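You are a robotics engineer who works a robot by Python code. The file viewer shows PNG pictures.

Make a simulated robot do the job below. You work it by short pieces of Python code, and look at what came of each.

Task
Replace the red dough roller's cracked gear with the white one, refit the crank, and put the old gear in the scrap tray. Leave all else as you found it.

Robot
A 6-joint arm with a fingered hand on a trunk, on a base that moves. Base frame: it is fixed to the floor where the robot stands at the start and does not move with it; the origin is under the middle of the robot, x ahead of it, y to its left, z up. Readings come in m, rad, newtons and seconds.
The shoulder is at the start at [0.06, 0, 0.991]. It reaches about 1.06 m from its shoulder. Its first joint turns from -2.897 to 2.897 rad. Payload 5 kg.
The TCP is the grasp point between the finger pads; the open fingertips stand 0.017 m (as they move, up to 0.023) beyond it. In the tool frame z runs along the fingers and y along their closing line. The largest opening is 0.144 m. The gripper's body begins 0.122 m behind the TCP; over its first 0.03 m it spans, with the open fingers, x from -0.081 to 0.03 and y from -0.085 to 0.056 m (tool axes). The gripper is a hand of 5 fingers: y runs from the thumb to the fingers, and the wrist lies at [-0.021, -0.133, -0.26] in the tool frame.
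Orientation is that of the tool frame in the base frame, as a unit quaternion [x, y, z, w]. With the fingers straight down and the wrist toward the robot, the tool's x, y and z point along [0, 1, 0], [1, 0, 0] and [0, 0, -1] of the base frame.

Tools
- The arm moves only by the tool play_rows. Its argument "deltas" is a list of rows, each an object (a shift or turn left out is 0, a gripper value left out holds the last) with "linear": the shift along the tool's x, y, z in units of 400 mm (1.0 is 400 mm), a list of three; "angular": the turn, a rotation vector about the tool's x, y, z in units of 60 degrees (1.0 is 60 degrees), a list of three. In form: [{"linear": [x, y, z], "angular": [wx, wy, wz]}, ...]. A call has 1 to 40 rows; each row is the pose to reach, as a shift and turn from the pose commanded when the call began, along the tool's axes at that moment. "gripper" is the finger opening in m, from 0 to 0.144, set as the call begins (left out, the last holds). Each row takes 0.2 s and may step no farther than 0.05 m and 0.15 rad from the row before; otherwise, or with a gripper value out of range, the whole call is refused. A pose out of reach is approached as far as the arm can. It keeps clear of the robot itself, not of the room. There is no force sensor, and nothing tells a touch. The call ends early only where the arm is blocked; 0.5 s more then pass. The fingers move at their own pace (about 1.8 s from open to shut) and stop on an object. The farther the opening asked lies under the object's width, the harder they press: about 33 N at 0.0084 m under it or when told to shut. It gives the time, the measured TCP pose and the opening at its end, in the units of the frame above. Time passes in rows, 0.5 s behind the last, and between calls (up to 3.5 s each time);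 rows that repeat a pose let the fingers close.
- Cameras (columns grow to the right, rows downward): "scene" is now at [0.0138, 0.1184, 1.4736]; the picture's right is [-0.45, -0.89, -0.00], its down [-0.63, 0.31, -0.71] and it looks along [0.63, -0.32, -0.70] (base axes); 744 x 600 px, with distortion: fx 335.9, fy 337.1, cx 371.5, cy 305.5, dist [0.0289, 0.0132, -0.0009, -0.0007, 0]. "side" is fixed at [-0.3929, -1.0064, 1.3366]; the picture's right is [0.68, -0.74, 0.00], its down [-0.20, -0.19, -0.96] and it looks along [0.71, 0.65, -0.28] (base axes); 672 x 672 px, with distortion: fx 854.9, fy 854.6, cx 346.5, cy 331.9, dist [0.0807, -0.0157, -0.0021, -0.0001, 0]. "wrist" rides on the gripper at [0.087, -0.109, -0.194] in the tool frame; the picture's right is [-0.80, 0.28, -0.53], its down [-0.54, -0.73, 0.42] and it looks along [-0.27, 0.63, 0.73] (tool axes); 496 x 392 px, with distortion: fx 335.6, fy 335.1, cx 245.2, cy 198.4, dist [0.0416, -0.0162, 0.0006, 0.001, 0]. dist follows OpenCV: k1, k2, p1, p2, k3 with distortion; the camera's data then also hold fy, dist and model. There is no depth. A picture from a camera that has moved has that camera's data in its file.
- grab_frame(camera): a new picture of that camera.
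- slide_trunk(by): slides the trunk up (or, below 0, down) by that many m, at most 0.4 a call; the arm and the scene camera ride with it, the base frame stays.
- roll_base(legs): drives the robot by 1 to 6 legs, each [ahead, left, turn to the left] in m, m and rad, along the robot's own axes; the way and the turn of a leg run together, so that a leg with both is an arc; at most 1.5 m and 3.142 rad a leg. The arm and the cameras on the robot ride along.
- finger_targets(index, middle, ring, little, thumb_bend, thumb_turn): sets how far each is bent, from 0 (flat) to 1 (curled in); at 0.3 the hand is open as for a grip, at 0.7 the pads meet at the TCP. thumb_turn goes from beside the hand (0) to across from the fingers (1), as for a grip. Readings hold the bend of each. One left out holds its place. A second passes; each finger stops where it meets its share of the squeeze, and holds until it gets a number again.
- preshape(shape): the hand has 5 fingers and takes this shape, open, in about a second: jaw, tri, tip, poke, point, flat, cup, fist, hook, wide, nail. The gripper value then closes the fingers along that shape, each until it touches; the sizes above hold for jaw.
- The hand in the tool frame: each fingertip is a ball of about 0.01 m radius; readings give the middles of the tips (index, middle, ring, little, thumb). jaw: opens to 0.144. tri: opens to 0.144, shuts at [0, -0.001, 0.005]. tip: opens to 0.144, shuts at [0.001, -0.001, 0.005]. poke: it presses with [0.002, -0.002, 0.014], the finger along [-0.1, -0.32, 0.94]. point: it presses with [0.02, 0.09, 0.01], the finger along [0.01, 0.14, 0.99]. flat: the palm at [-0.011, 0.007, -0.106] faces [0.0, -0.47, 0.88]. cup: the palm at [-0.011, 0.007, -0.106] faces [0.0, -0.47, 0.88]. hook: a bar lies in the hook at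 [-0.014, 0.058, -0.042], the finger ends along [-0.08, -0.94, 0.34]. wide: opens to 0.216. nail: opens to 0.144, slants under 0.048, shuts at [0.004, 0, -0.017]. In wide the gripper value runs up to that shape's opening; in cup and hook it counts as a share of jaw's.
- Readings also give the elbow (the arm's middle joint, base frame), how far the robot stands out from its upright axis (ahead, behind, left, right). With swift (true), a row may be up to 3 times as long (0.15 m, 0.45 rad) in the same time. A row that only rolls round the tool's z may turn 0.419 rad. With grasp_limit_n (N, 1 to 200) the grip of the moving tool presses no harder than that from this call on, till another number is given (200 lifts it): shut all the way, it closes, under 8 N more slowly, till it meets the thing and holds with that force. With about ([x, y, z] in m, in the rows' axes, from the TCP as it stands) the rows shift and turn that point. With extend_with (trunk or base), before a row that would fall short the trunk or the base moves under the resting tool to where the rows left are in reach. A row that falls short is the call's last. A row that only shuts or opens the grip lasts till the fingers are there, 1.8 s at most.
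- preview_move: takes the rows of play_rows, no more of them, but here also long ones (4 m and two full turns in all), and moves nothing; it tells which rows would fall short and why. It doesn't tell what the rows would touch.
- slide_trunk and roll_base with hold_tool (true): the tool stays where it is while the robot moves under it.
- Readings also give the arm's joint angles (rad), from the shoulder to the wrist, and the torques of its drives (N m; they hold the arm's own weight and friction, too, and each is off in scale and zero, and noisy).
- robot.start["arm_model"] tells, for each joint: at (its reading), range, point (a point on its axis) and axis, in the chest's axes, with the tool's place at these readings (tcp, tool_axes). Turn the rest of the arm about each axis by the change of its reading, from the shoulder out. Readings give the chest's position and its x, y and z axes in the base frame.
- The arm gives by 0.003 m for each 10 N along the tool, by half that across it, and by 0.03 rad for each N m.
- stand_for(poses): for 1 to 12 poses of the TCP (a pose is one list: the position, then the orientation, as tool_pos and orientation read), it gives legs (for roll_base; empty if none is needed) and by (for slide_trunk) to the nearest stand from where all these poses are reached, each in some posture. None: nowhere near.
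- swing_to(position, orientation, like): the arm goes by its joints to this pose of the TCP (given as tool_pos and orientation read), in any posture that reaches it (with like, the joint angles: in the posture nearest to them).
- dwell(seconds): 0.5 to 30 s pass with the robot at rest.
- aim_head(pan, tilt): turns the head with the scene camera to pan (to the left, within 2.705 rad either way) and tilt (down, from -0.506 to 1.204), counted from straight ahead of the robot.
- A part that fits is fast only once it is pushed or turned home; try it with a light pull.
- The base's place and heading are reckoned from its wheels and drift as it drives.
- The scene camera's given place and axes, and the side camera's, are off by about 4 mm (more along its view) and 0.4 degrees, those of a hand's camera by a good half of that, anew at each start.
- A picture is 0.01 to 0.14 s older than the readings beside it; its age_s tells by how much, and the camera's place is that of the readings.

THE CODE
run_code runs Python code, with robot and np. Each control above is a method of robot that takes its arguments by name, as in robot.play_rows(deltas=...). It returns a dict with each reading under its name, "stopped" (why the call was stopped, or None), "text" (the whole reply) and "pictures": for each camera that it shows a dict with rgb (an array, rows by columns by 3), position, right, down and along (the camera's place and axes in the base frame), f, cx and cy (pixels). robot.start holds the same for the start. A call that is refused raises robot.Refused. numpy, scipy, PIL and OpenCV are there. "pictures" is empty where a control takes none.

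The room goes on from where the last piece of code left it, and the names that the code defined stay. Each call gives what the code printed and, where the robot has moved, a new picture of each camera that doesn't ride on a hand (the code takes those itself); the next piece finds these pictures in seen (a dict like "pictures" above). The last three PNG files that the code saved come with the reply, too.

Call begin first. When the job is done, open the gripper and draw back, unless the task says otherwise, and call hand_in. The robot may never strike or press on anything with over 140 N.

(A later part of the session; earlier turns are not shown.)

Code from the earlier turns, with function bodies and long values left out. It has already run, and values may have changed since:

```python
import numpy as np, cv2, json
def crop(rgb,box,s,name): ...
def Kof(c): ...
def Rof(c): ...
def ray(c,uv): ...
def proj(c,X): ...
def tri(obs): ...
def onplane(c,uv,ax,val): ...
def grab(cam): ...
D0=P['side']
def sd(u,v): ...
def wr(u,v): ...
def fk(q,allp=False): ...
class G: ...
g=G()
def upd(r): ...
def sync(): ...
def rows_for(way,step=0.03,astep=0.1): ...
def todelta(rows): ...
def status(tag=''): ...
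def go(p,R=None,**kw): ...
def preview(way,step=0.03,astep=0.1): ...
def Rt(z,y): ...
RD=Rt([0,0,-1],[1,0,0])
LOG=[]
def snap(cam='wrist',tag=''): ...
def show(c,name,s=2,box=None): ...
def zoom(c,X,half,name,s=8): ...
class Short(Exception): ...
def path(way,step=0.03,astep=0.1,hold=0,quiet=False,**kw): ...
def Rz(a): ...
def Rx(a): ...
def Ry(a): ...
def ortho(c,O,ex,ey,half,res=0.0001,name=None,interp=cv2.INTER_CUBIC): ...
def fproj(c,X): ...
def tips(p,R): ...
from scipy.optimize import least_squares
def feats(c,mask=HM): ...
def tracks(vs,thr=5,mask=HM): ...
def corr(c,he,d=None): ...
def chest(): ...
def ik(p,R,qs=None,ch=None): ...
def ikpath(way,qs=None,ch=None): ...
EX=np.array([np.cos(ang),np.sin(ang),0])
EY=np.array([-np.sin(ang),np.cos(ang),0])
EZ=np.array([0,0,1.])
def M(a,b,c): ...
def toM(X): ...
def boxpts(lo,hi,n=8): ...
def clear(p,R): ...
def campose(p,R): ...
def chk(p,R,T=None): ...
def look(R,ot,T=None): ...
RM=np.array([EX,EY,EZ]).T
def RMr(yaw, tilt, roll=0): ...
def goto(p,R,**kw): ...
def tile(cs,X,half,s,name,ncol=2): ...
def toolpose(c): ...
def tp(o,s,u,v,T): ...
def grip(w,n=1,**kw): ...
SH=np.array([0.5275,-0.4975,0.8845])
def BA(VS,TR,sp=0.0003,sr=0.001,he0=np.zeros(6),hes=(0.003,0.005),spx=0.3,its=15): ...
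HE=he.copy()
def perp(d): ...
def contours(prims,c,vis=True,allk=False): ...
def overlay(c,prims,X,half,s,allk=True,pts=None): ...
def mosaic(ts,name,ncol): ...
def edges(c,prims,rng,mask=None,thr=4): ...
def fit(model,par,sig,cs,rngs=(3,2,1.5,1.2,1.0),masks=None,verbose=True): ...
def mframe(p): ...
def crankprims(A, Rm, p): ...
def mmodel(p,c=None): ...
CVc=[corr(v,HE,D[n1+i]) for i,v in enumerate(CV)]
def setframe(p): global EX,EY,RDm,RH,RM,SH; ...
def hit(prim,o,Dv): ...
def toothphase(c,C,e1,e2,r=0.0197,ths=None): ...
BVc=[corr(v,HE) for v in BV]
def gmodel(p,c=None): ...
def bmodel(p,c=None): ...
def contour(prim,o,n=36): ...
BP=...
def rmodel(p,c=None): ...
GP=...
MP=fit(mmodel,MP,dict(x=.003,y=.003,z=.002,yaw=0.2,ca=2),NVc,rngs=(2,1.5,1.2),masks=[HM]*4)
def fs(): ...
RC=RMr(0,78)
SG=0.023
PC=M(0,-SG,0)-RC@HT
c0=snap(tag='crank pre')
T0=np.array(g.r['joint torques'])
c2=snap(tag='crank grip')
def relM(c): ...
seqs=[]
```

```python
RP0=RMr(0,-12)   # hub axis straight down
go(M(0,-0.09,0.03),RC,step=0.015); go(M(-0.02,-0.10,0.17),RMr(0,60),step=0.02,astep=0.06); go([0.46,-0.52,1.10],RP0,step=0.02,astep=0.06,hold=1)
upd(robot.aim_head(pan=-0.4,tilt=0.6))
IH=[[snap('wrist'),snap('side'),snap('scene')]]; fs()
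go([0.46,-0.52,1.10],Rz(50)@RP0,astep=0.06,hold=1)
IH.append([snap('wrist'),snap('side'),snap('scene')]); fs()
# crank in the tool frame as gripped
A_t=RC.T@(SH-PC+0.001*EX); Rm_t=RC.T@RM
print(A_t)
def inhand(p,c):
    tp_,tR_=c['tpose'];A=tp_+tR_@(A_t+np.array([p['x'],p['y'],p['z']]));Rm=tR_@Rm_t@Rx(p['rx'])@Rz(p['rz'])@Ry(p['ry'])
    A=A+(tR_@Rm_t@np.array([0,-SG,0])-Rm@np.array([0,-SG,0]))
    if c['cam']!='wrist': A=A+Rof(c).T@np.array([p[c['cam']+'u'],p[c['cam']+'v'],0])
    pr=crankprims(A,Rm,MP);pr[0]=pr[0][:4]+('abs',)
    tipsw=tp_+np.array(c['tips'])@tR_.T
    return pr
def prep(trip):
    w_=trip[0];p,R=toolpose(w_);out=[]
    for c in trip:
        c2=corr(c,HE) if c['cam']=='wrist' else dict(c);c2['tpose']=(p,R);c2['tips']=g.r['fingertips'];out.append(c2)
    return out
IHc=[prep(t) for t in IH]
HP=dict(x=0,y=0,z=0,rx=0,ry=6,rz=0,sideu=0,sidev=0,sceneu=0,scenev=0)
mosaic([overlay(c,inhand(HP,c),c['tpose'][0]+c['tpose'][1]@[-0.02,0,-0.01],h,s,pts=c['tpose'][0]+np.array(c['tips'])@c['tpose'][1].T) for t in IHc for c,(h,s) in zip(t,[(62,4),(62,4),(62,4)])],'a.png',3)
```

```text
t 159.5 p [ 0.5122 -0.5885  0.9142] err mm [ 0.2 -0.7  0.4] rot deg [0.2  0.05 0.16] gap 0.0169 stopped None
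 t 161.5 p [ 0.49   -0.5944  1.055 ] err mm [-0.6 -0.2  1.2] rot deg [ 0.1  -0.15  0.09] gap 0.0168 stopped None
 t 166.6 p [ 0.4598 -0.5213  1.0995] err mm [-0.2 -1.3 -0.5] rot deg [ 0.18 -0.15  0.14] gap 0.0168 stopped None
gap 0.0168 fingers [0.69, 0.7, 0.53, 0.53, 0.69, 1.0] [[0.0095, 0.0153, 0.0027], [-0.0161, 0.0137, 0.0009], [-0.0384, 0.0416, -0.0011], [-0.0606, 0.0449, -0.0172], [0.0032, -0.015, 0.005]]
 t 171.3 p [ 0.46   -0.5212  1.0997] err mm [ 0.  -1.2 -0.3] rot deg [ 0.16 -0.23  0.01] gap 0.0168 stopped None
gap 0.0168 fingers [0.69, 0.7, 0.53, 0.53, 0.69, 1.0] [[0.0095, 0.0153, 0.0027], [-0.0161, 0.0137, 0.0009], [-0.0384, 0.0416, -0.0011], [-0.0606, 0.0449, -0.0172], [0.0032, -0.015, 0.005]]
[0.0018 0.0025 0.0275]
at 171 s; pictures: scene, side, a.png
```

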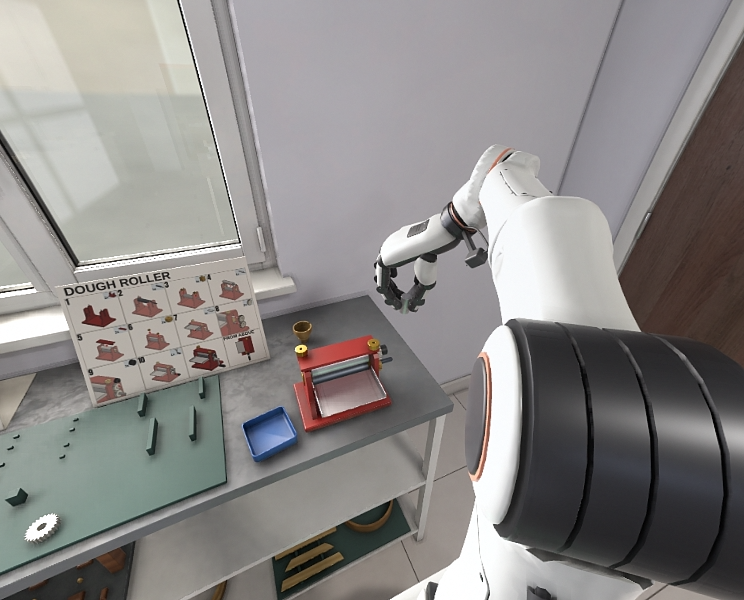

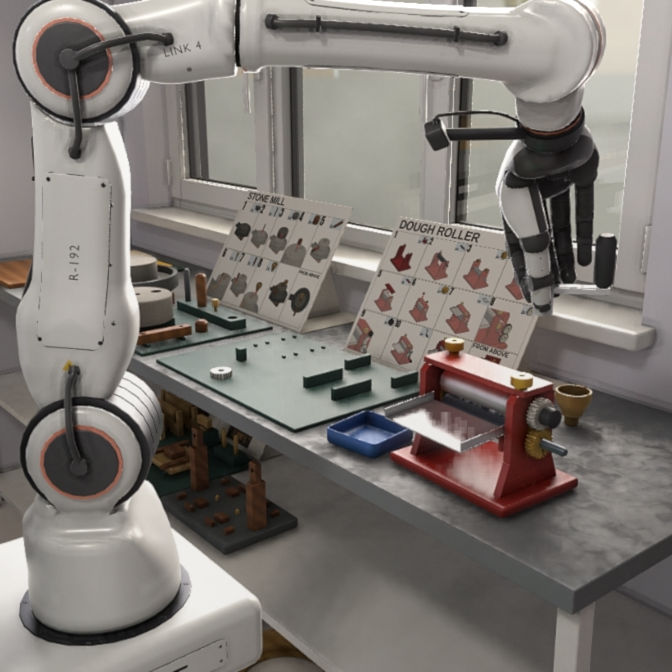

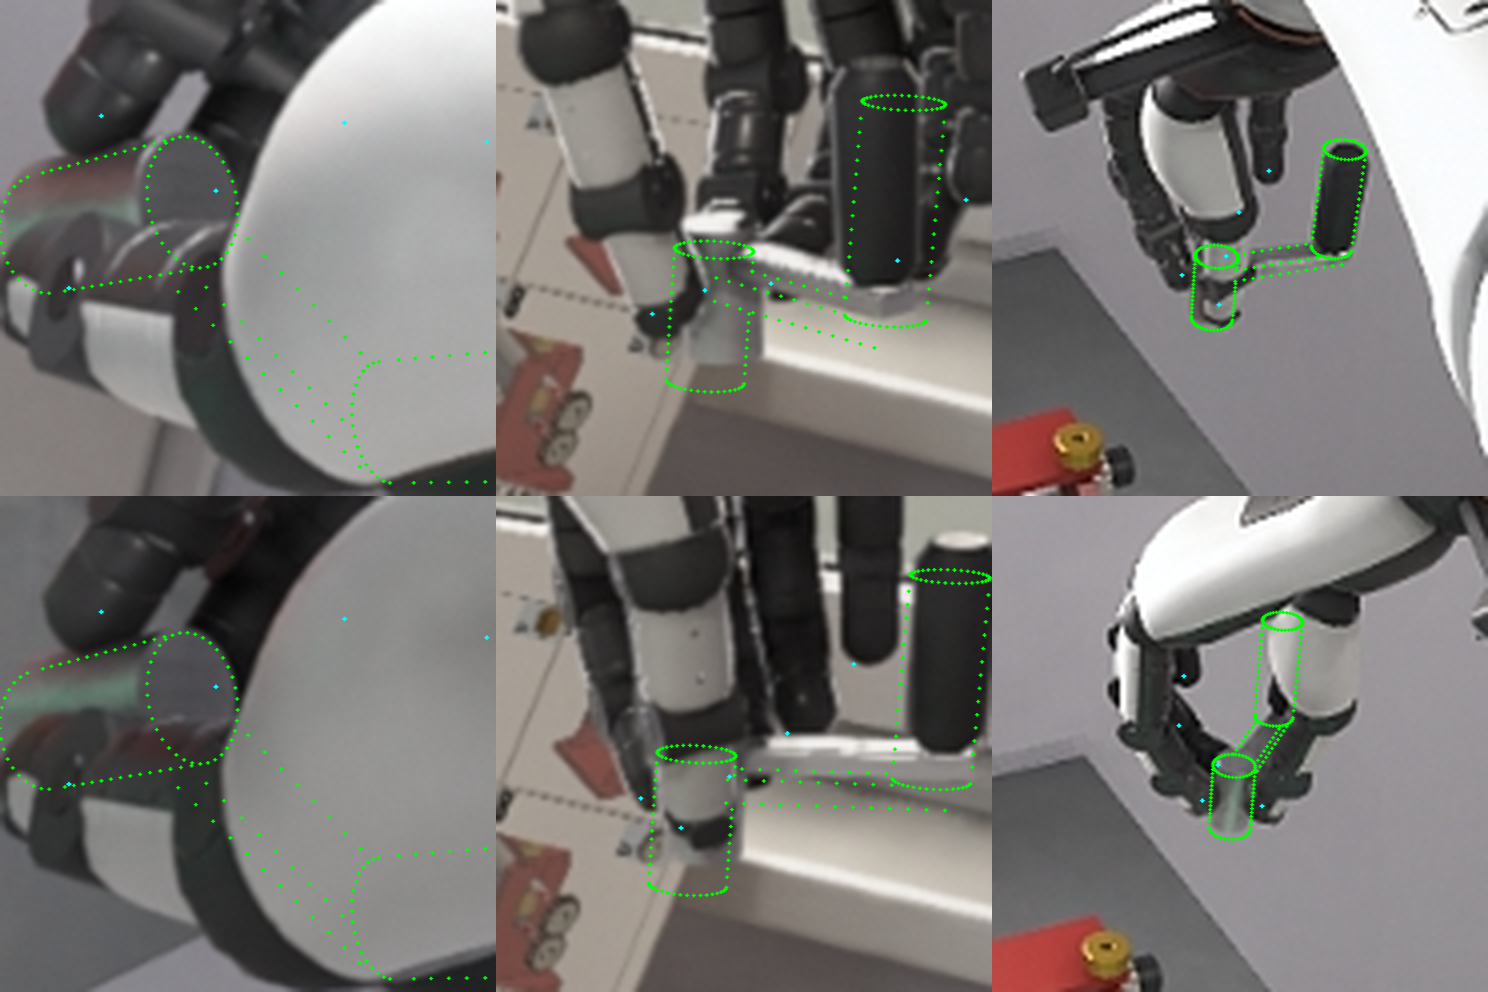

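```python
D0d=dict(D0);D0d['cam']='side'
P3=[M(0,-MP['hl'],0),M(0,-MP['cl'],MP['cd']),M(0.0007,-0.0925,-0.065),np.array([GP['x'],GP['y'],GP['z']]),np.array([BP['x'],BP['y'],BP['z']])]
P2=[sd(789,573),sd(737,437),sd(917,828),(220.7,369.5),(241.3,348)]
# knobs from wrist views
kl,e=tri([(CVc[0],(0,0))]*0+[(BVc[0],(224,275)),(corr([c for c in LOG if c['tag']=='n'][0],HE),wr(77,448))]);print(kl,e)
P3.append(kl);P2.append(sd(338,122))
def fside(x): return np.concatenate([((fproj(corr(D0d,x),np.array(P3))-np.array(P2))/0.6).ravel(),x[:3]/0.006,x[3:]/0.008])
s=least_squares(fside,np.zeros(6));SE=s.x;print(SE,s.fun[:12]*0.6)
def prep(trip):
    w_=trip[0];p,R=toolpose(w_);out=[]
    for c in trip:
        c2=corr(c,HE) if c['cam']=='wrist' else corr(c,SE) if c['cam']=='side' else dict(c);c2['tpose']=(p,R);c2['tips']=g.r['fingertips'];out.append(c2)
    return out
IHc=[prep(t) for t in IH]
mosaic([overlay(corr(D0d,SE),mmodel(MP),M(0,-0.03,-0.01),62,4),overlay(corr(D0d,SE),gmodel(GP)+bmodel(BP),P3[3],62,4)]+[overlay(t[1],inhand(HP,t[1]),t[1]['tpose'][0]+t[1]['tpose'][1]@[-0.035,0,-0.01],62,4,pts=t[1]['tpose'][0]+np.array(t[1]['tips'])@t[1]['tpose'][1].T) for t in IHc],'a.png',2)
```

```text
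[ 0.5822 -0.3195  0.9679] [[-0.0, 0.1], [0.1, -0.2]]
[ 0.0064  0.0049  0.0067  0.0028  0.006  -0.0052] [-0.3651 -0.247   0.1258 -1.2769  0.5342 -0.1406  0.1644 -0.4441 -0.3716
 -0.766  -0.114   2.9007]
at 171 s; pictures: a.png
```

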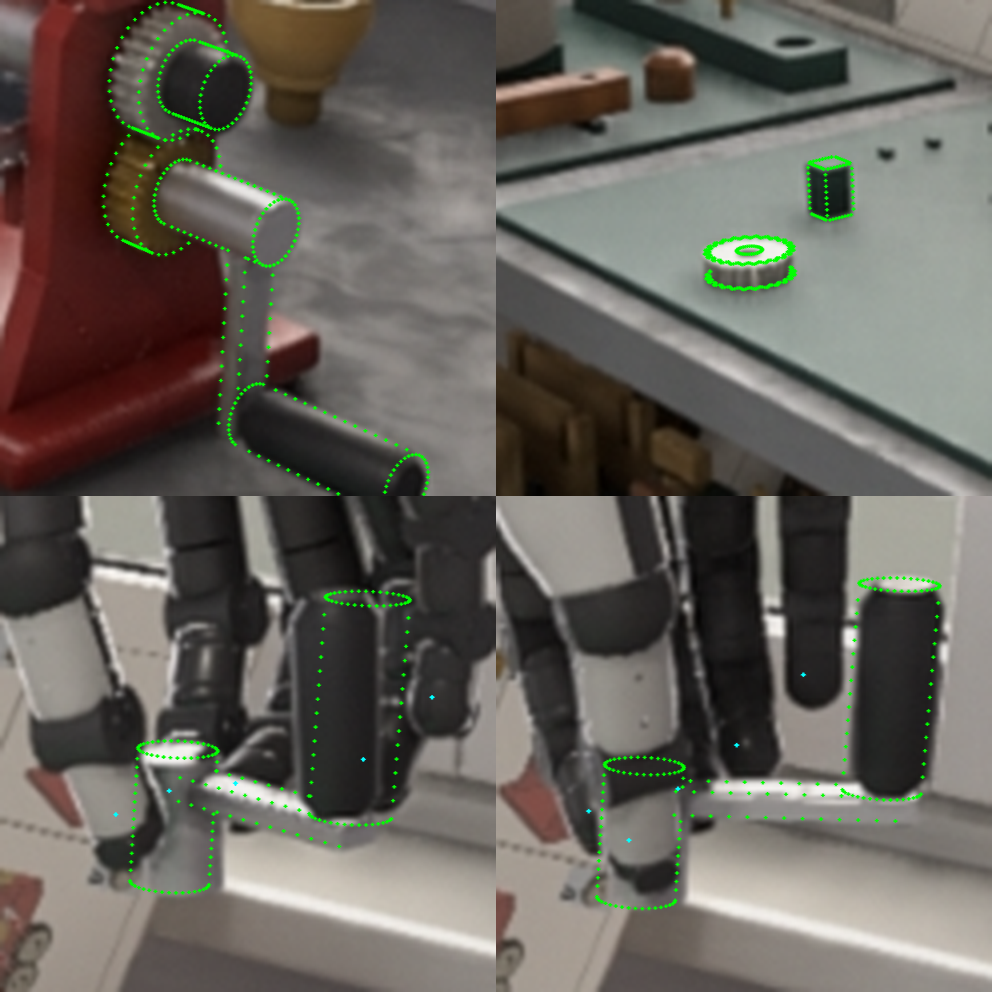

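```python
def origin(c,X,half):
    u,v=fproj(c,X)[0];h,w_=c['rgb'].shape[:2];return int(np.clip(u-half,0,w_-2*half)),int(np.clip(v-half,0,h-2*half))
def keypts(p,c):
    pr=inhand(p,c);return dict(hb=pr[0][1],ht=pr[0][2],db=pr[2][1],dt=pr[2][2])
obs=[]
for t,pts in zip(IHc,[dict(dt=(337,98),db=(337,322),ht=(183,253),hb=(186,386)),dict(dt=(409,90),db=(397,299),hb=(150,403))]):
    c=t[1];o=origin(c,c['tpose'][0]+c['tpose'][1]@[-0.035,0,-0.01],62)
    obs+=[(c,k,tp(o,4,*uv,496)) for k,uv in pts.items()]
c=IHc[0][0];obs.append((c,'ht',tp(origin(c,c['tpose'][0]+c['tpose'][1]@[-0.02,0,-0.01],62),4,185,200,496)))
ks=['x','y','z','rx','ry','rz','sideu','sidev'];sg=np.array([.001,.001,.002,5,8,5,.002,.002])
def f(z):
    p={**HP,**{k:HP[k]+a for k,a in zip(ks,z*sg)}};return np.concatenate([(fproj(c,keypts(p,c)[k])[0]-uv)/0.6 for c,k,uv in obs]+[z])
s=least_squares(f,np.zeros(8));HP1={**HP,**{k:HP[k]+a for k,a in zip(ks,s.x*sg)}};print({k:round(float(v),4) for k,v in HP1.items()},np.round(s.fun,1))
mosaic([overlay(c,inhand(HP1,c),c['tpose'][0]+c['tpose'][1]@[-0.03,0,-0.01],70,3) for t in IHc for c in t],'a.png',3)
```

```text
{'x': 0.0005, 'y': 0.0004, 'z': 0.0006, 'rx': -2.1652, 'ry': 13.019, 'rz': -3.1925, 'sideu': 0.003, 'sidev': -0.0002, 'sceneu': 0.0, 'scenev': 0.0} [ 0.4  1.3 -0.5 -1.7  0.5  0.5 -0.5  0.4 -0.3  0.7 -0.5 -0.7  0.4 -0.5
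  0.3  0.4  0.5  0.4  0.3 -0.4  0.9 -0.6  1.5 -0.1]
at 171 s; pictures: a.png
```

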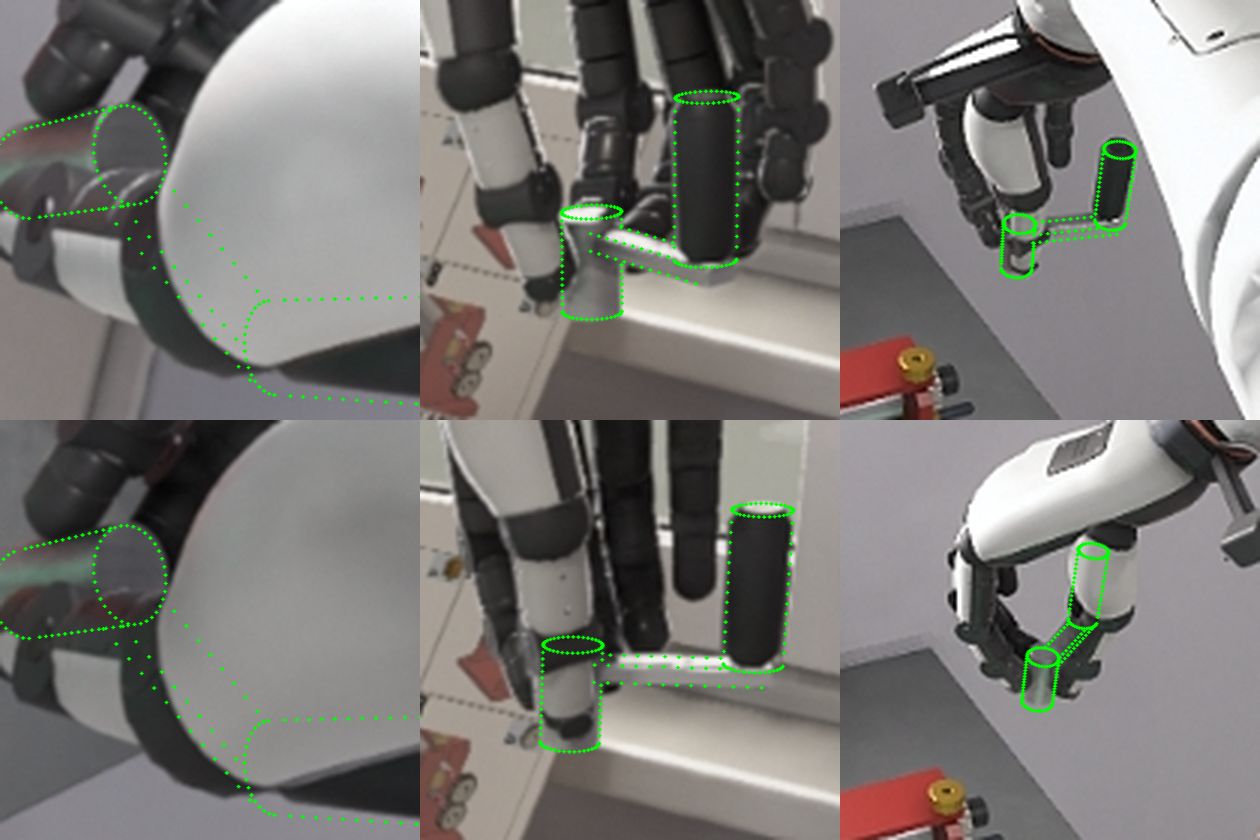

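```python
def inhand_ext(p,c):
    pr=inhand(p,c);pr[0]=pr[0][:4]+('',);return pr
HP2=fit(inhand_ext,HP1,dict(rx=2,ry=3,rz=2,sideu=.002,sidev=.002,sceneu=.003,scenev=.003),[IHc[0][1],IHc[1][1],IHc[0][2]],rngs=(2,1.5,1.2))
def crank_in_tool(p):
    R=Rm_t@Rx(p['rx'])@Rz(p['rz'])@Ry(p['ry']);A=A_t+np.array([p['x'],p['y'],p['z']])+(Rm_t-R)@np.array([0,-SG,0]);return A,R
At,Rct=crank_in_tool(HP2)
BLK=np.array([BP['x'],BP['y'],BP['z']]);ZM=BP['z']-0.026
def parkpose(psi):
    d=Rz(psi)@np.array([0,-1.,0]);Rc_=np.array([np.cross(-EZ,-d),-EZ,-d]).T;A=BLK-0.060*d;A[2]=ZM
    R=Rc_@Rct.T;return A-R@At,R,A,Rc_
for psi in (0,15,30,45):
    p,R,A,_=parkpose(psi);print(psi,A);ikpath([([0.55,0.0,1.08],R),(p+[0,0,0.1],R),(p,R)])
```

```text
{'rx': (np.float64(-2.0093), 0.221), 'ry': (np.float64(12.5535), 0.3601), 'rz': (np.float64(-4.3251), 0.4852), 'sideu': (np.float64(0.002), 0.0002), 'sidev': (np.float64(-0.0006), 0.0002), 'sceneu': (np.float64(-0.0019), 0.0002), 'scenev': (np.float64(-0.003), 0.0003)} n [49, 52, 50] med px 0.24
0 [0.6408 0.287  0.8087]
[0.55 0.   1.08] q [-0.75  0.14  0.    1.49 -0.73  1.23  0.09] e 0.0000  min|q6| 1.02 elbow [ 0.09 -0.23  1.34] wrist [ 0.43 -0.    1.35]
[0.638 0.29  0.937] q [-1.    1.27  0.    0.04 -0.96  1.72  0.02] e 0.0227  min|q6| 1.23 elbow [ 0.25 -0.02  1.06] wrist [0.51 0.27 1.2 ]
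[0.638 0.29  0.837] q [-1.    1.34  0.    0.15 -0.91  1.52  0.17] e 0.0000  min|q6| 1.52 elbow [ 0.25 -0.02  1.03] wrist [0.52 0.29 1.11]
15 [0.6253 0.2849 0.8087]
[0.55 0.   1.08] q [-0.69  0.1   0.    1.54 -0.51  1.1  -0.23] e 0.0000  min|q6| 1.02 elbow [ 0.09 -0.24  1.34] wrist [ 0.44 -0.03  1.35]
[0.621 0.287 0.937] q [-0.98  1.    0.    0.53 -0.73  1.34 -0.01] e 0.0000  min|q6| 1.08 elbow [ 0.24 -0.05  1.15] wrist [0.51 0.26 1.21]
[0.621 0.287 0.837] q [-0.98  0.99  0.    0.79 -0.7   1.05  0.19] e 0.0000  min|q6| 1.05 elbow [ 0.23 -0.05  1.15] wrist [0.51 0.26 1.11]
30 [0.6108 0.2789 0.8087]
[0.55 0.   1.08] q [-0.63  0.09  0.    1.55 -0.28  1.06 -0.62] e 0.0000  min|q6| 1.04 elbow [ 0.08 -0.25  1.34] wrist [ 0.45 -0.06  1.35]
[0.607 0.28  0.937] q [-0.95  0.83  0.    0.83 -0.51  1.09 -0.22] e 0.0000  min|q6| 0.98 elbow [ 0.22 -0.08  1.2 ] wrist [0.51 0.22 1.21]
[0.607 0.28  0.837] q [-0.95  0.87  0.    1.   -0.48  0.84 -0.07] e 0.0000  min|q6| 0.84 elbow [ 0.23 -0.07  1.19] wrist [0.51 0.22 1.11]
45 [0.5984 0.2694 0.8087]
[0.55 0.   1.08] q [-0.57  0.11  0.    1.53 -0.07  1.11 -1.03] e 0.0000  min|q6| 1.11 elbow [ 0.09 -0.25  1.34] wrist [ 0.47 -0.08  1.35]
[0.594 0.269 0.937] q [-0.91  0.74  0.    0.97 -0.27  0.98 -0.56] e 0.0000  min|q6| 0.94 elbow [ 0.21 -0.1   1.23] wrist [0.51 0.19 1.21]
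[0.594 0.269 0.837] q [-0.91  0.79  0.    1.12 -0.2   0.73 -0.49] e 0.0000  min|q6| 0.73 elbow [ 0.22 -0.09  1.21] wrist [0.51 0.19 1.11]
at 171 s; pictures: none, as the robot has not moved
```

```python
PK,RK,AK,RcK=parkpose(40)
way=[([0.50,-0.42,1.12],Rz(20)@RP0),([0.55,-0.25,1.12],Rz(15)@RP0),([0.56,0.0,1.06],RK),(PK+[0,0,0.10],RK)]
ikpath(way); path(way,step=0.025,astep=0.07)
go(PK+[0,0,0.02],RK,step=0.015,hold=1); fs()
upd(robot.aim_head(pan=0.6,tilt=0.8))
t=prep([snap('wrist'),snap('side'),snap('scene')])
mosaic([overlay(c,inhand(HP2,c)+bmodel(BP),AK+[0.015,-0.02,0.04],h,s) for c,h,s in zip(t,(120,60,60),(2,4,4))]+[overlay(c,None,AK+[0.015,-0.02,0.04],h,s) for c,h,s in zip(t,(120,60,60),(2,4,4))],'a.png',3)
```

```text
[ 0.5  -0.42  1.12] q [ 0.21 -0.24  0.    1.82 -0.08  1.07 -0.97] e 0.0000  min|q6| 1.07 elbow [-0.02 -0.27  1.34] wrist [ 0.36 -0.41  1.38]
[ 0.55 -0.25  1.12] q [-0.28 -0.15  0.    1.74 -0.54  1.08 -0.23] e 0.0000  min|q6| 1.04 elbow [ 0.01 -0.28  1.35] wrist [ 0.41 -0.23  1.38]
[0.56 0.   1.06] q [-0.58  0.13  0.    1.56 -0.11  1.04 -0.9 ] e 0.0000  min|q6| 1.01 elbow [ 0.1  -0.25  1.34] wrist [ 0.47 -0.08  1.33]
[0.598 0.273 0.937] q [-0.92  0.76  0.    0.93 -0.35  1.   -0.44] e 0.0000  min|q6| 0.93 elbow [ 0.22 -0.09  1.22] wrist [0.51 0.2  1.21]
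 t 181.2 p [0.5977 0.274  0.9379] err mm [-0.3  0.9  1. ] rot deg [0.06 0.04 0.31] gap 0.0163 stopped None
 t 183.0 p [0.5976 0.2705 0.8582] err mm [-0.4 -2.6  1.3] rot deg [0.17 0.01 0.31] gap 0.0163 stopped None
gap 0.0163 fingers [0.69, 0.7, 0.53, 0.53, 0.69, 1.0] [[0.0095, 0.0153, 0.0027], [-0.0162, 0.0158, 0.0004], [-0.0384, 0.0416, -0.0011], [-0.0606, 0.0449, -0.0172], [0.0028, -0.0144, 0.0049]]
at 185 s; pictures: scene, side, a.png
```

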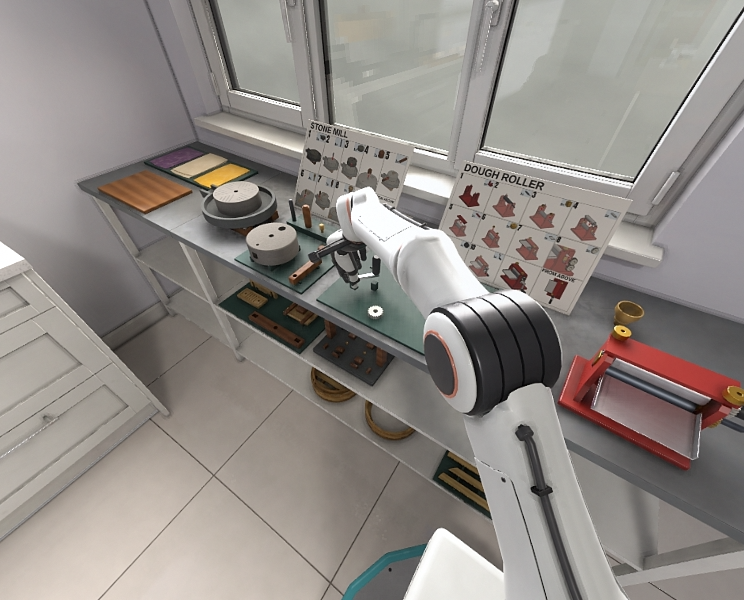

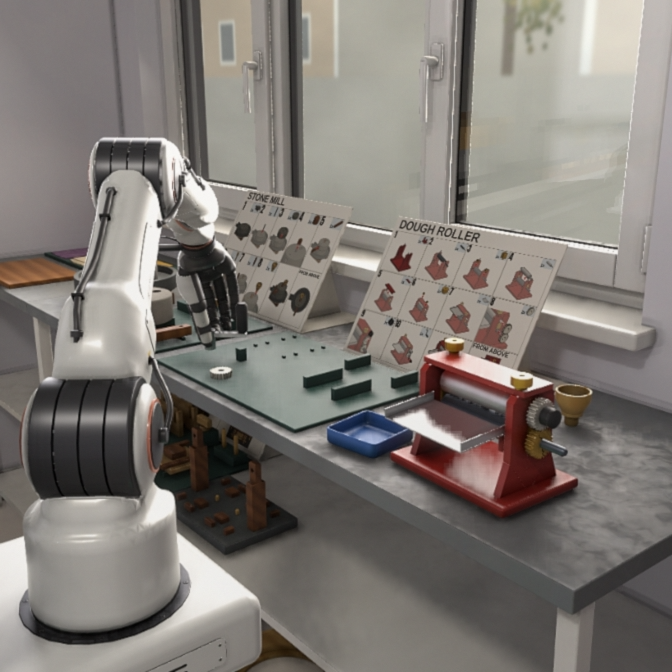

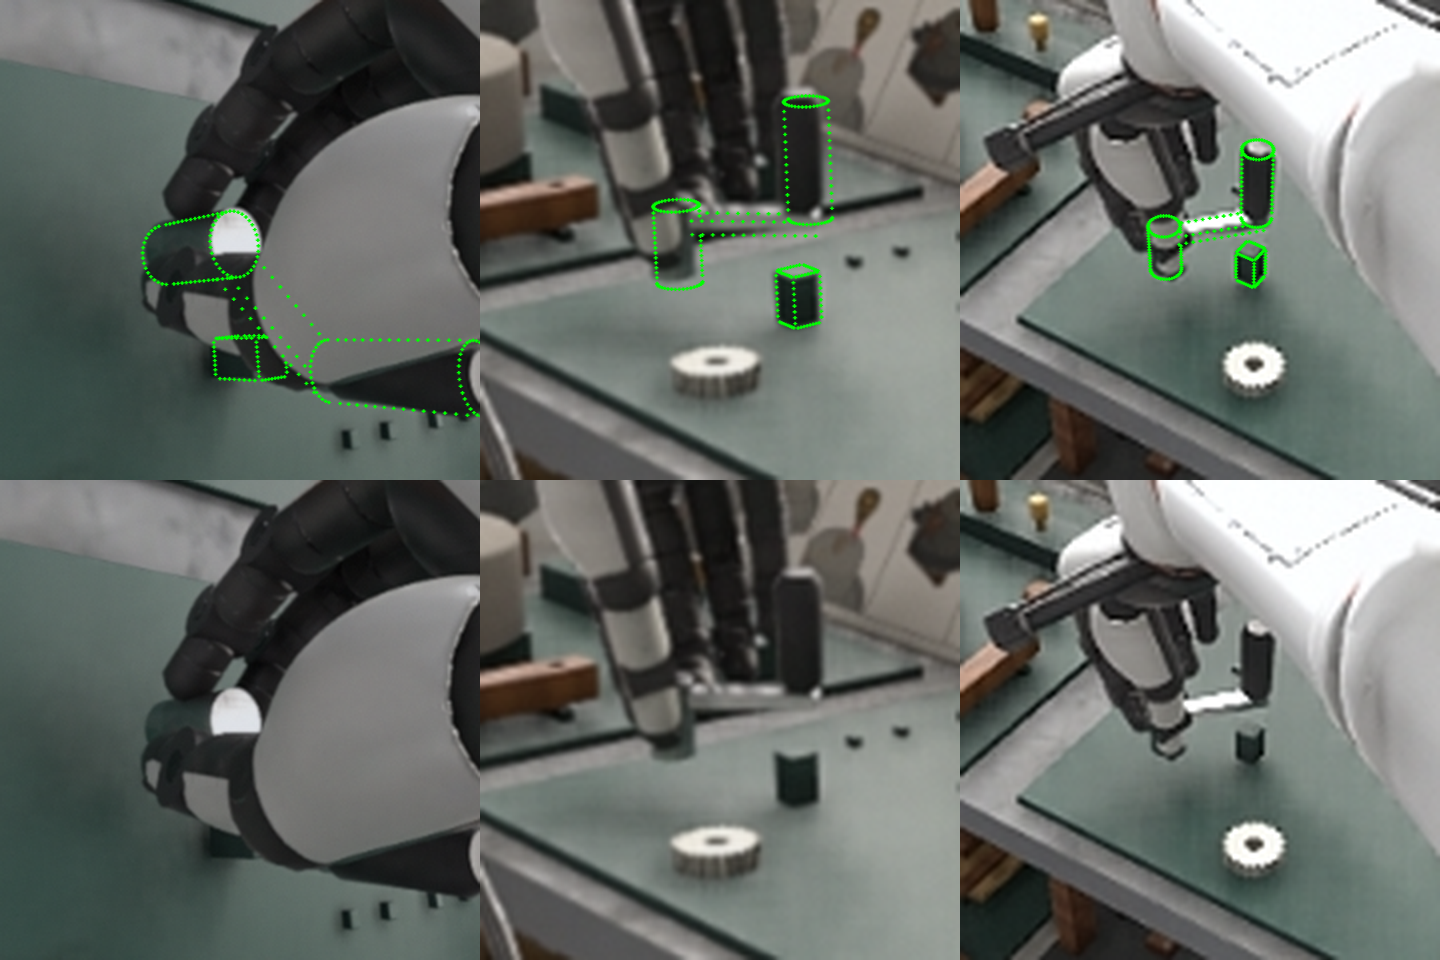

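```python
rows_=[]
for dz in (0.004,0.0,-0.003):
    go(PK+[0,0,dz],RK,step=0.003,hold=1); t=prep([snap('wrist'),snap('side'),snap('scene')]); rows_.append(t)
    print(dz,np.round((toolpose(t[0])[0]-g.pc)*1000,1),g.r['joint torques']); 
mosaic([overlay(t[1],None,AK+[0.015,-0.02,0.035],40,6) for t in rows_]+[overlay(t[2],None,AK+[0.015,-0.02,0.035],40,6) for t in rows_],'a.png',3); fs()
```

```text
t 186.2 p [0.5975 0.2741 0.8439] err mm [-0.5  1.   3. ] rot deg [0.17 0.01 0.31] gap 0.0163 stopped None
0.004 [-1.6  5.2  2.3] [-0.05, -38.47, 0.44, -19.11, 0.0, -2.18, 0.09]
 t 186.8 p [0.5969 0.2723 0.8381] err mm [-1.1 -0.8  1.2] rot deg [0.17 0.   0.21] gap 0.0163 stopped None
0.0 [-2.2  3.   1. ] [-0.91, -38.64, -0.23, -18.96, -0.01, -2.2, 0.2]
 t 187.4 p [0.597  0.2719 0.8351] err mm [-1.  -1.2  1.2] rot deg [0.17 0.01 0.31] gap 0.0163 stopped None
-0.003 [-1.8  3.1  1.5] [-0.36, -39.17, 0.06, -18.5, 0.07, -2.22, 0.2]
gap 0.0163 fingers [0.69, 0.7, 0.53, 0.53, 0.69, 1.0] [[0.0095, 0.0153, 0.0027], [-0.0162, 0.0158, 0.0004], [-0.0384, 0.0416, -0.0011], [-0.0606, 0.0449, -0.0172], [0.0028, -0.0144, 0.0049]]
at 187 s; pictures: scene, side, a.png
```

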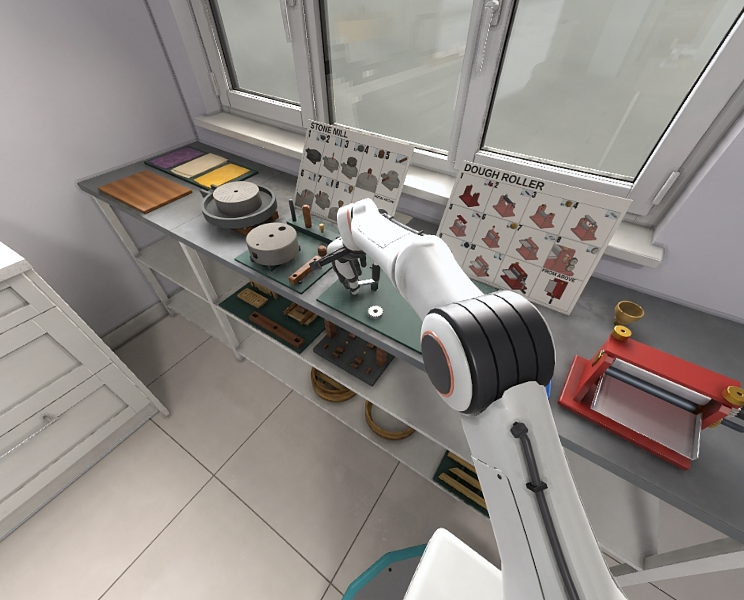

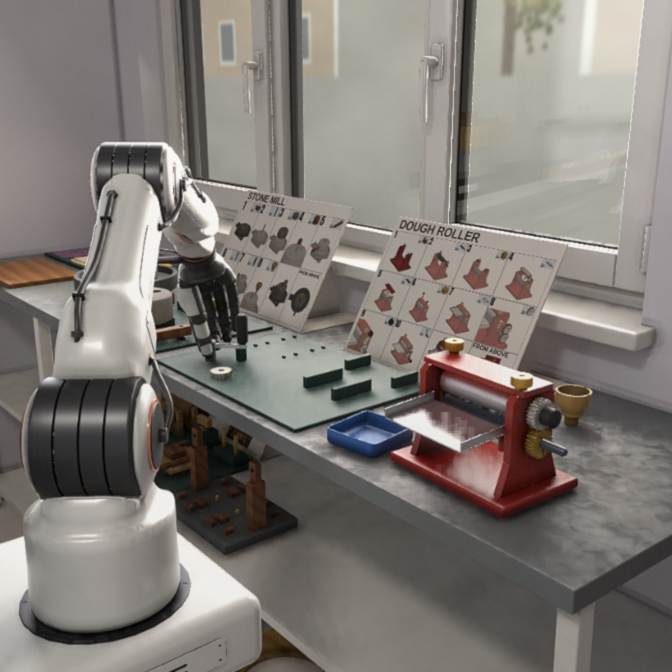

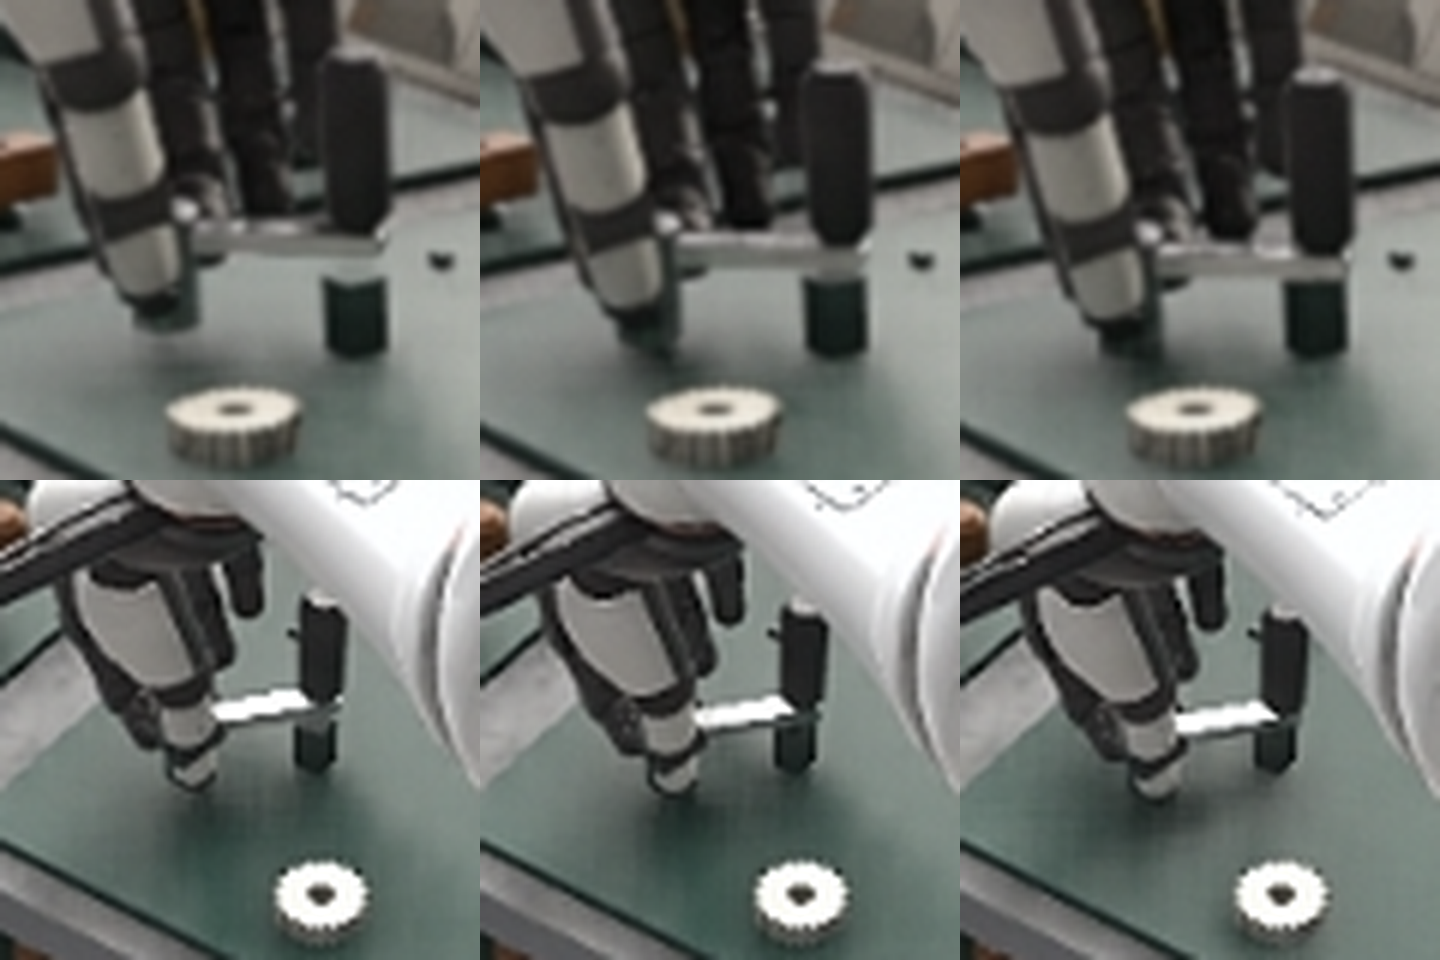

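```python
def tq(n=4):
    out=[]
    for _ in range(n):
        r=robot.grab_frame(camera='side'); out.append(r['joint torques'] if 'joint torques' in r else g.r['joint torques'])
    return np.mean(out,0),np.std(out,0)
print(tq())
rows_=[]
for dz in (-0.0045,-0.006,-0.0075):
    go(PK+[0,0,dz],RK,step=0.003,hold=1); t=prep([snap('wrist'),snap('side'),snap('scene')]); rows_.append(t)
    m,sd_=tq(); print(dz,np.round((t[0]['tpose'][0]-g.pc)*1000,1),m); 
    if m[1]>-36.5: break
mosaic([overlay(t[1],None,AK+[0.015,-0.02,0.035],40,6) for t in rows_]+[overlay(t[2],None,AK+[0.015,-0.02,0.035],40,6) for t in rows_],'a.png',len(rows_)); fs()
```

```text
(array([ -0.36, -39.17,   0.06, -18.5 ,   0.07,  -2.22,   0.2 ]), array([0., 0., 0., 0., 0., 0., 0.]))
 t 187.9 p [0.5971 0.2722 0.8346] err mm [-0.9 -0.9  2.2] rot deg [ 0.27 -0.03  0.32] gap 0.0163 stopped None
-0.0045 [-0.8  0.3  2.3] [ -1.54 -37.08  -0.25 -17.62   0.17  -1.93   0.32]
 t 188.4 p [0.5966 0.2728 0.8338] err mm [-1.4 -0.3  2.9] rot deg [0.17 0.01 0.31] gap 0.0163 stopped None
-0.006 [-1.   0.6  3.6] [ -1.17 -35.78   0.06 -17.06   0.16  -1.84   0.23]
gap 0.0163 fingers [0.69, 0.7, 0.53, 0.53, 0.69, 1.0] [[0.0095, 0.0153, 0.0027], [-0.0162, 0.0158, 0.0004], [-0.0384, 0.0416, -0.0011], [-0.0606, 0.0449, -0.0172], [0.0028, -0.0144, 0.0049]]
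at 188 s; pictures: scene, side, a.png
```

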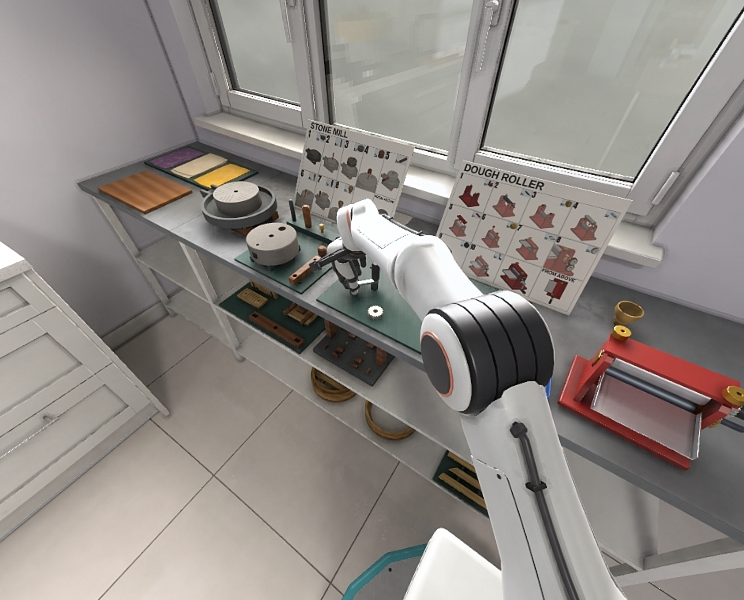

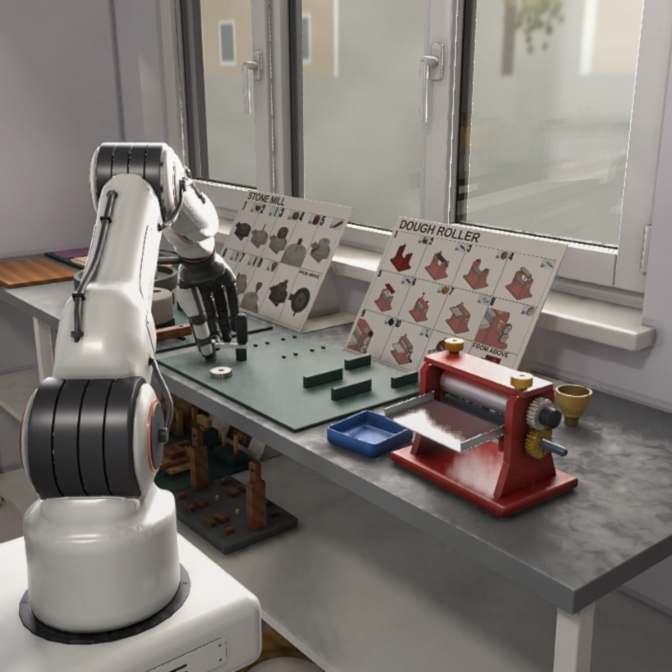

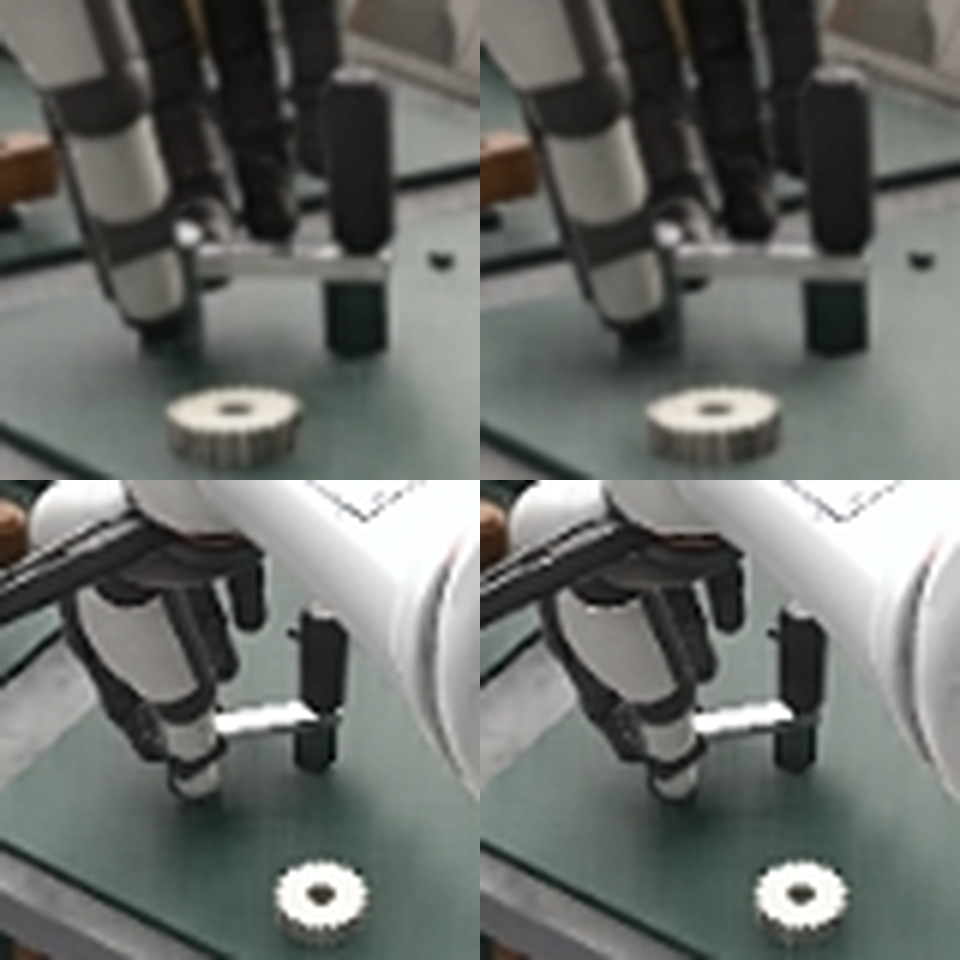

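```python
go(PK+[0,0,-0.005],RK,step=0.003)
upd(robot.finger_targets(index=0.66,middle=0.66,thumb_bend=0.66)); fs()
upd(robot.finger_targets(index=0.60,middle=0.60,thumb_bend=0.60)); fs()
upd(robot.finger_targets(index=0.53,middle=0.53,thumb_bend=0.53)); fs()
t=prep([snap('wrist'),snap('side'),snap('scene')]); PARK=[t[0]]; status()
mosaic([overlay(c,None,AK+[0.015,-0.02,0.035],h,s) for c,h,s in zip(t,(120,40,40),(2,6,6))],'a.png',3)
```

```text
t 188.7 p [0.5966 0.2729 0.8338] err mm [-1.4 -0.2  1.9] rot deg [0.17 0.01 0.31] gap 0.0163 stopped None
gap 0.0218 fingers [0.69, 0.67, 0.53, 0.53, 0.66, 1.0] [[0.009, 0.0143, 0.0041], [-0.0161, 0.0157, 0.0052], [-0.0384, 0.0416, -0.0011], [-0.0606, 0.0449, -0.0172], [-0.0043, -0.0208, 0.0051]]
gap 0.0441 fingers [0.6, 0.6, 0.53, 0.53, 0.6, 1.0] [[0.0082, 0.0289, 0.0054], [-0.0164, 0.0293, 0.0057], [-0.0384, 0.0416, -0.0011], [-0.0606, 0.0449, -0.0172], [-0.004, -0.0291, 0.0043]]
gap 0.0673 fingers [0.53, 0.53, 0.53, 0.53, 0.54, 1.0] [[0.0084, 0.041, 0.0062], [-0.0164, 0.0418, 0.0058], [-0.0384, 0.0416, -0.0011], [-0.0606, 0.0449, -0.0172], [-0.0071, -0.039, 0.0033]]
 t 191.8 p [0.5959 0.2723 0.835 ] err mm [-2.1 -0.8  3.1] rot deg [0.17 0.01 0.31] gap 0.0673 stopped None
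at 192 s; pictures: scene, side, a.png
```

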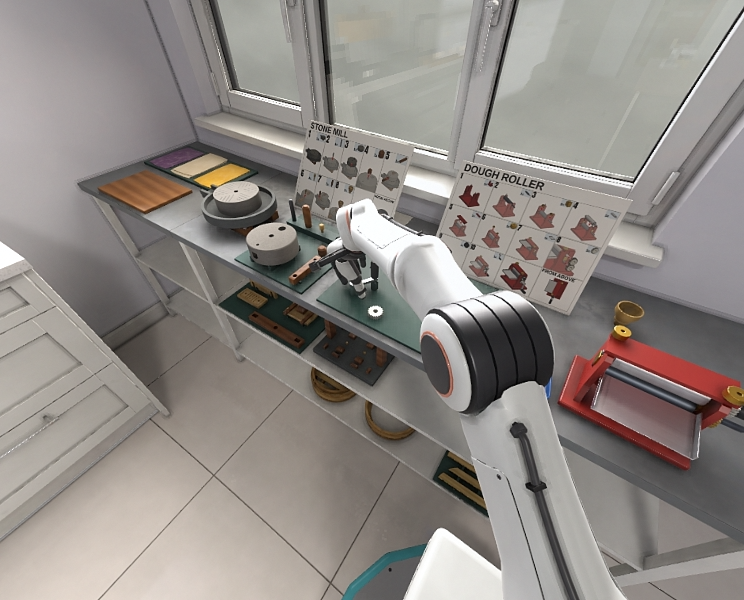

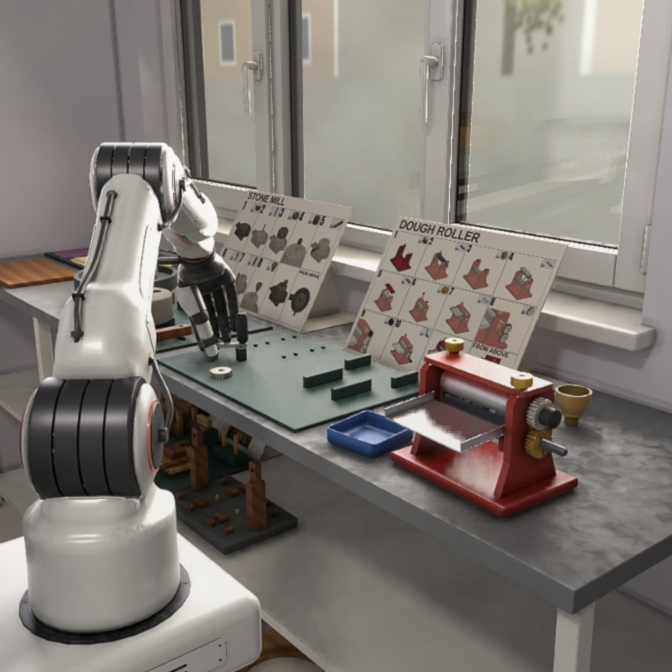

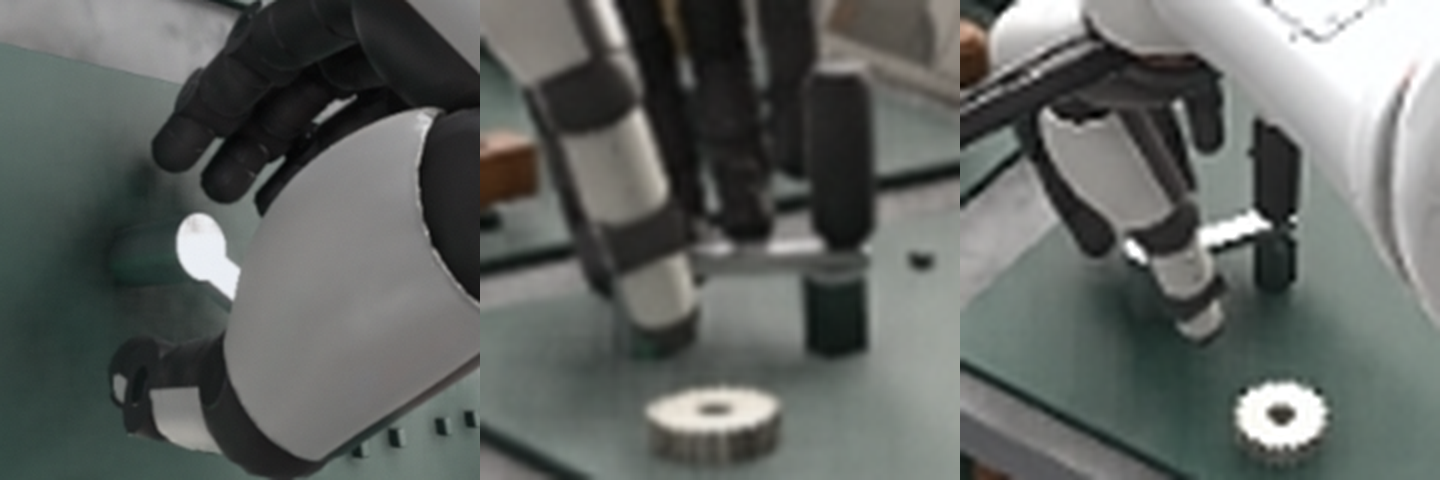

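```python
go(PK+[0,0,0.03],RK,step=0.006); go(PK+[0,0,0.10],RK,step=0.015,hold=1); PARK.append(snap(tag='park'))
upd(robot.preshape(shape='jaw'))
for p,R in [([0.62,0.17,0.96],Rz(40)@RD),([0.60,0.13,0.94],Rz(0)@RD),([0.60,0.14,0.95],Rz(25)@Ry(18)@RD)]:
    go(p,R,hold=1); PARK.append(snap(tag='park'))
PARKc=[corr(c,HE) for c in PARK]
def pmodel(p,c=None):
    d=Rz(p['psi'])@np.array([0,-1.,0]);Rc_=Rx(p['rx'])@Ry(p['ry'])@np.array([np.cross(-EZ,-d),-EZ,-d]).T
    return crankprims(np.array([p['x'],p['y'],p['z']]),Rc_,MP)
KP=dict(x=AK[0],y=AK[1],z=0.8067,psi=40,rx=0,ry=0)
mosaic([overlay(c,pmodel(KP)+bmodel(BP),AK+[0.02,-0.02,0.04],75,4) for c in PARKc[1:]],'a.png',2)
```

```text
t 193.5 p [0.5958 0.2732 0.8685] err mm [-2.2  0.1  1.6] rot deg [0.17 0.01 0.31] gap 0.0673 stopped None
 t 194.9 p [0.5967 0.2724 0.9401] err mm [-1.3 -0.7  3.2] rot deg [0.17 0.01 0.31] gap 0.0678 stopped None
 t 197.4 p [0.6176 0.1703 0.9615] err mm [-2.4  0.3  1.5] rot deg [0.26 0.01 0.35] gap 0.1372 stopped None
 t 199.3 p [0.5985 0.1288 0.9422] err mm [-1.5 -1.2  2.2] rot deg [ 0.08 -0.24  0.  ] gap 0.1372 stopped None
 t 201.0 p [0.5982 0.1407 0.9513] err mm [-1.8  0.7  1.3] rot deg [-0.14  0.14  0.4 ] gap 0.1372 stopped None
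at 201 s; pictures: scene, side, a.png
```

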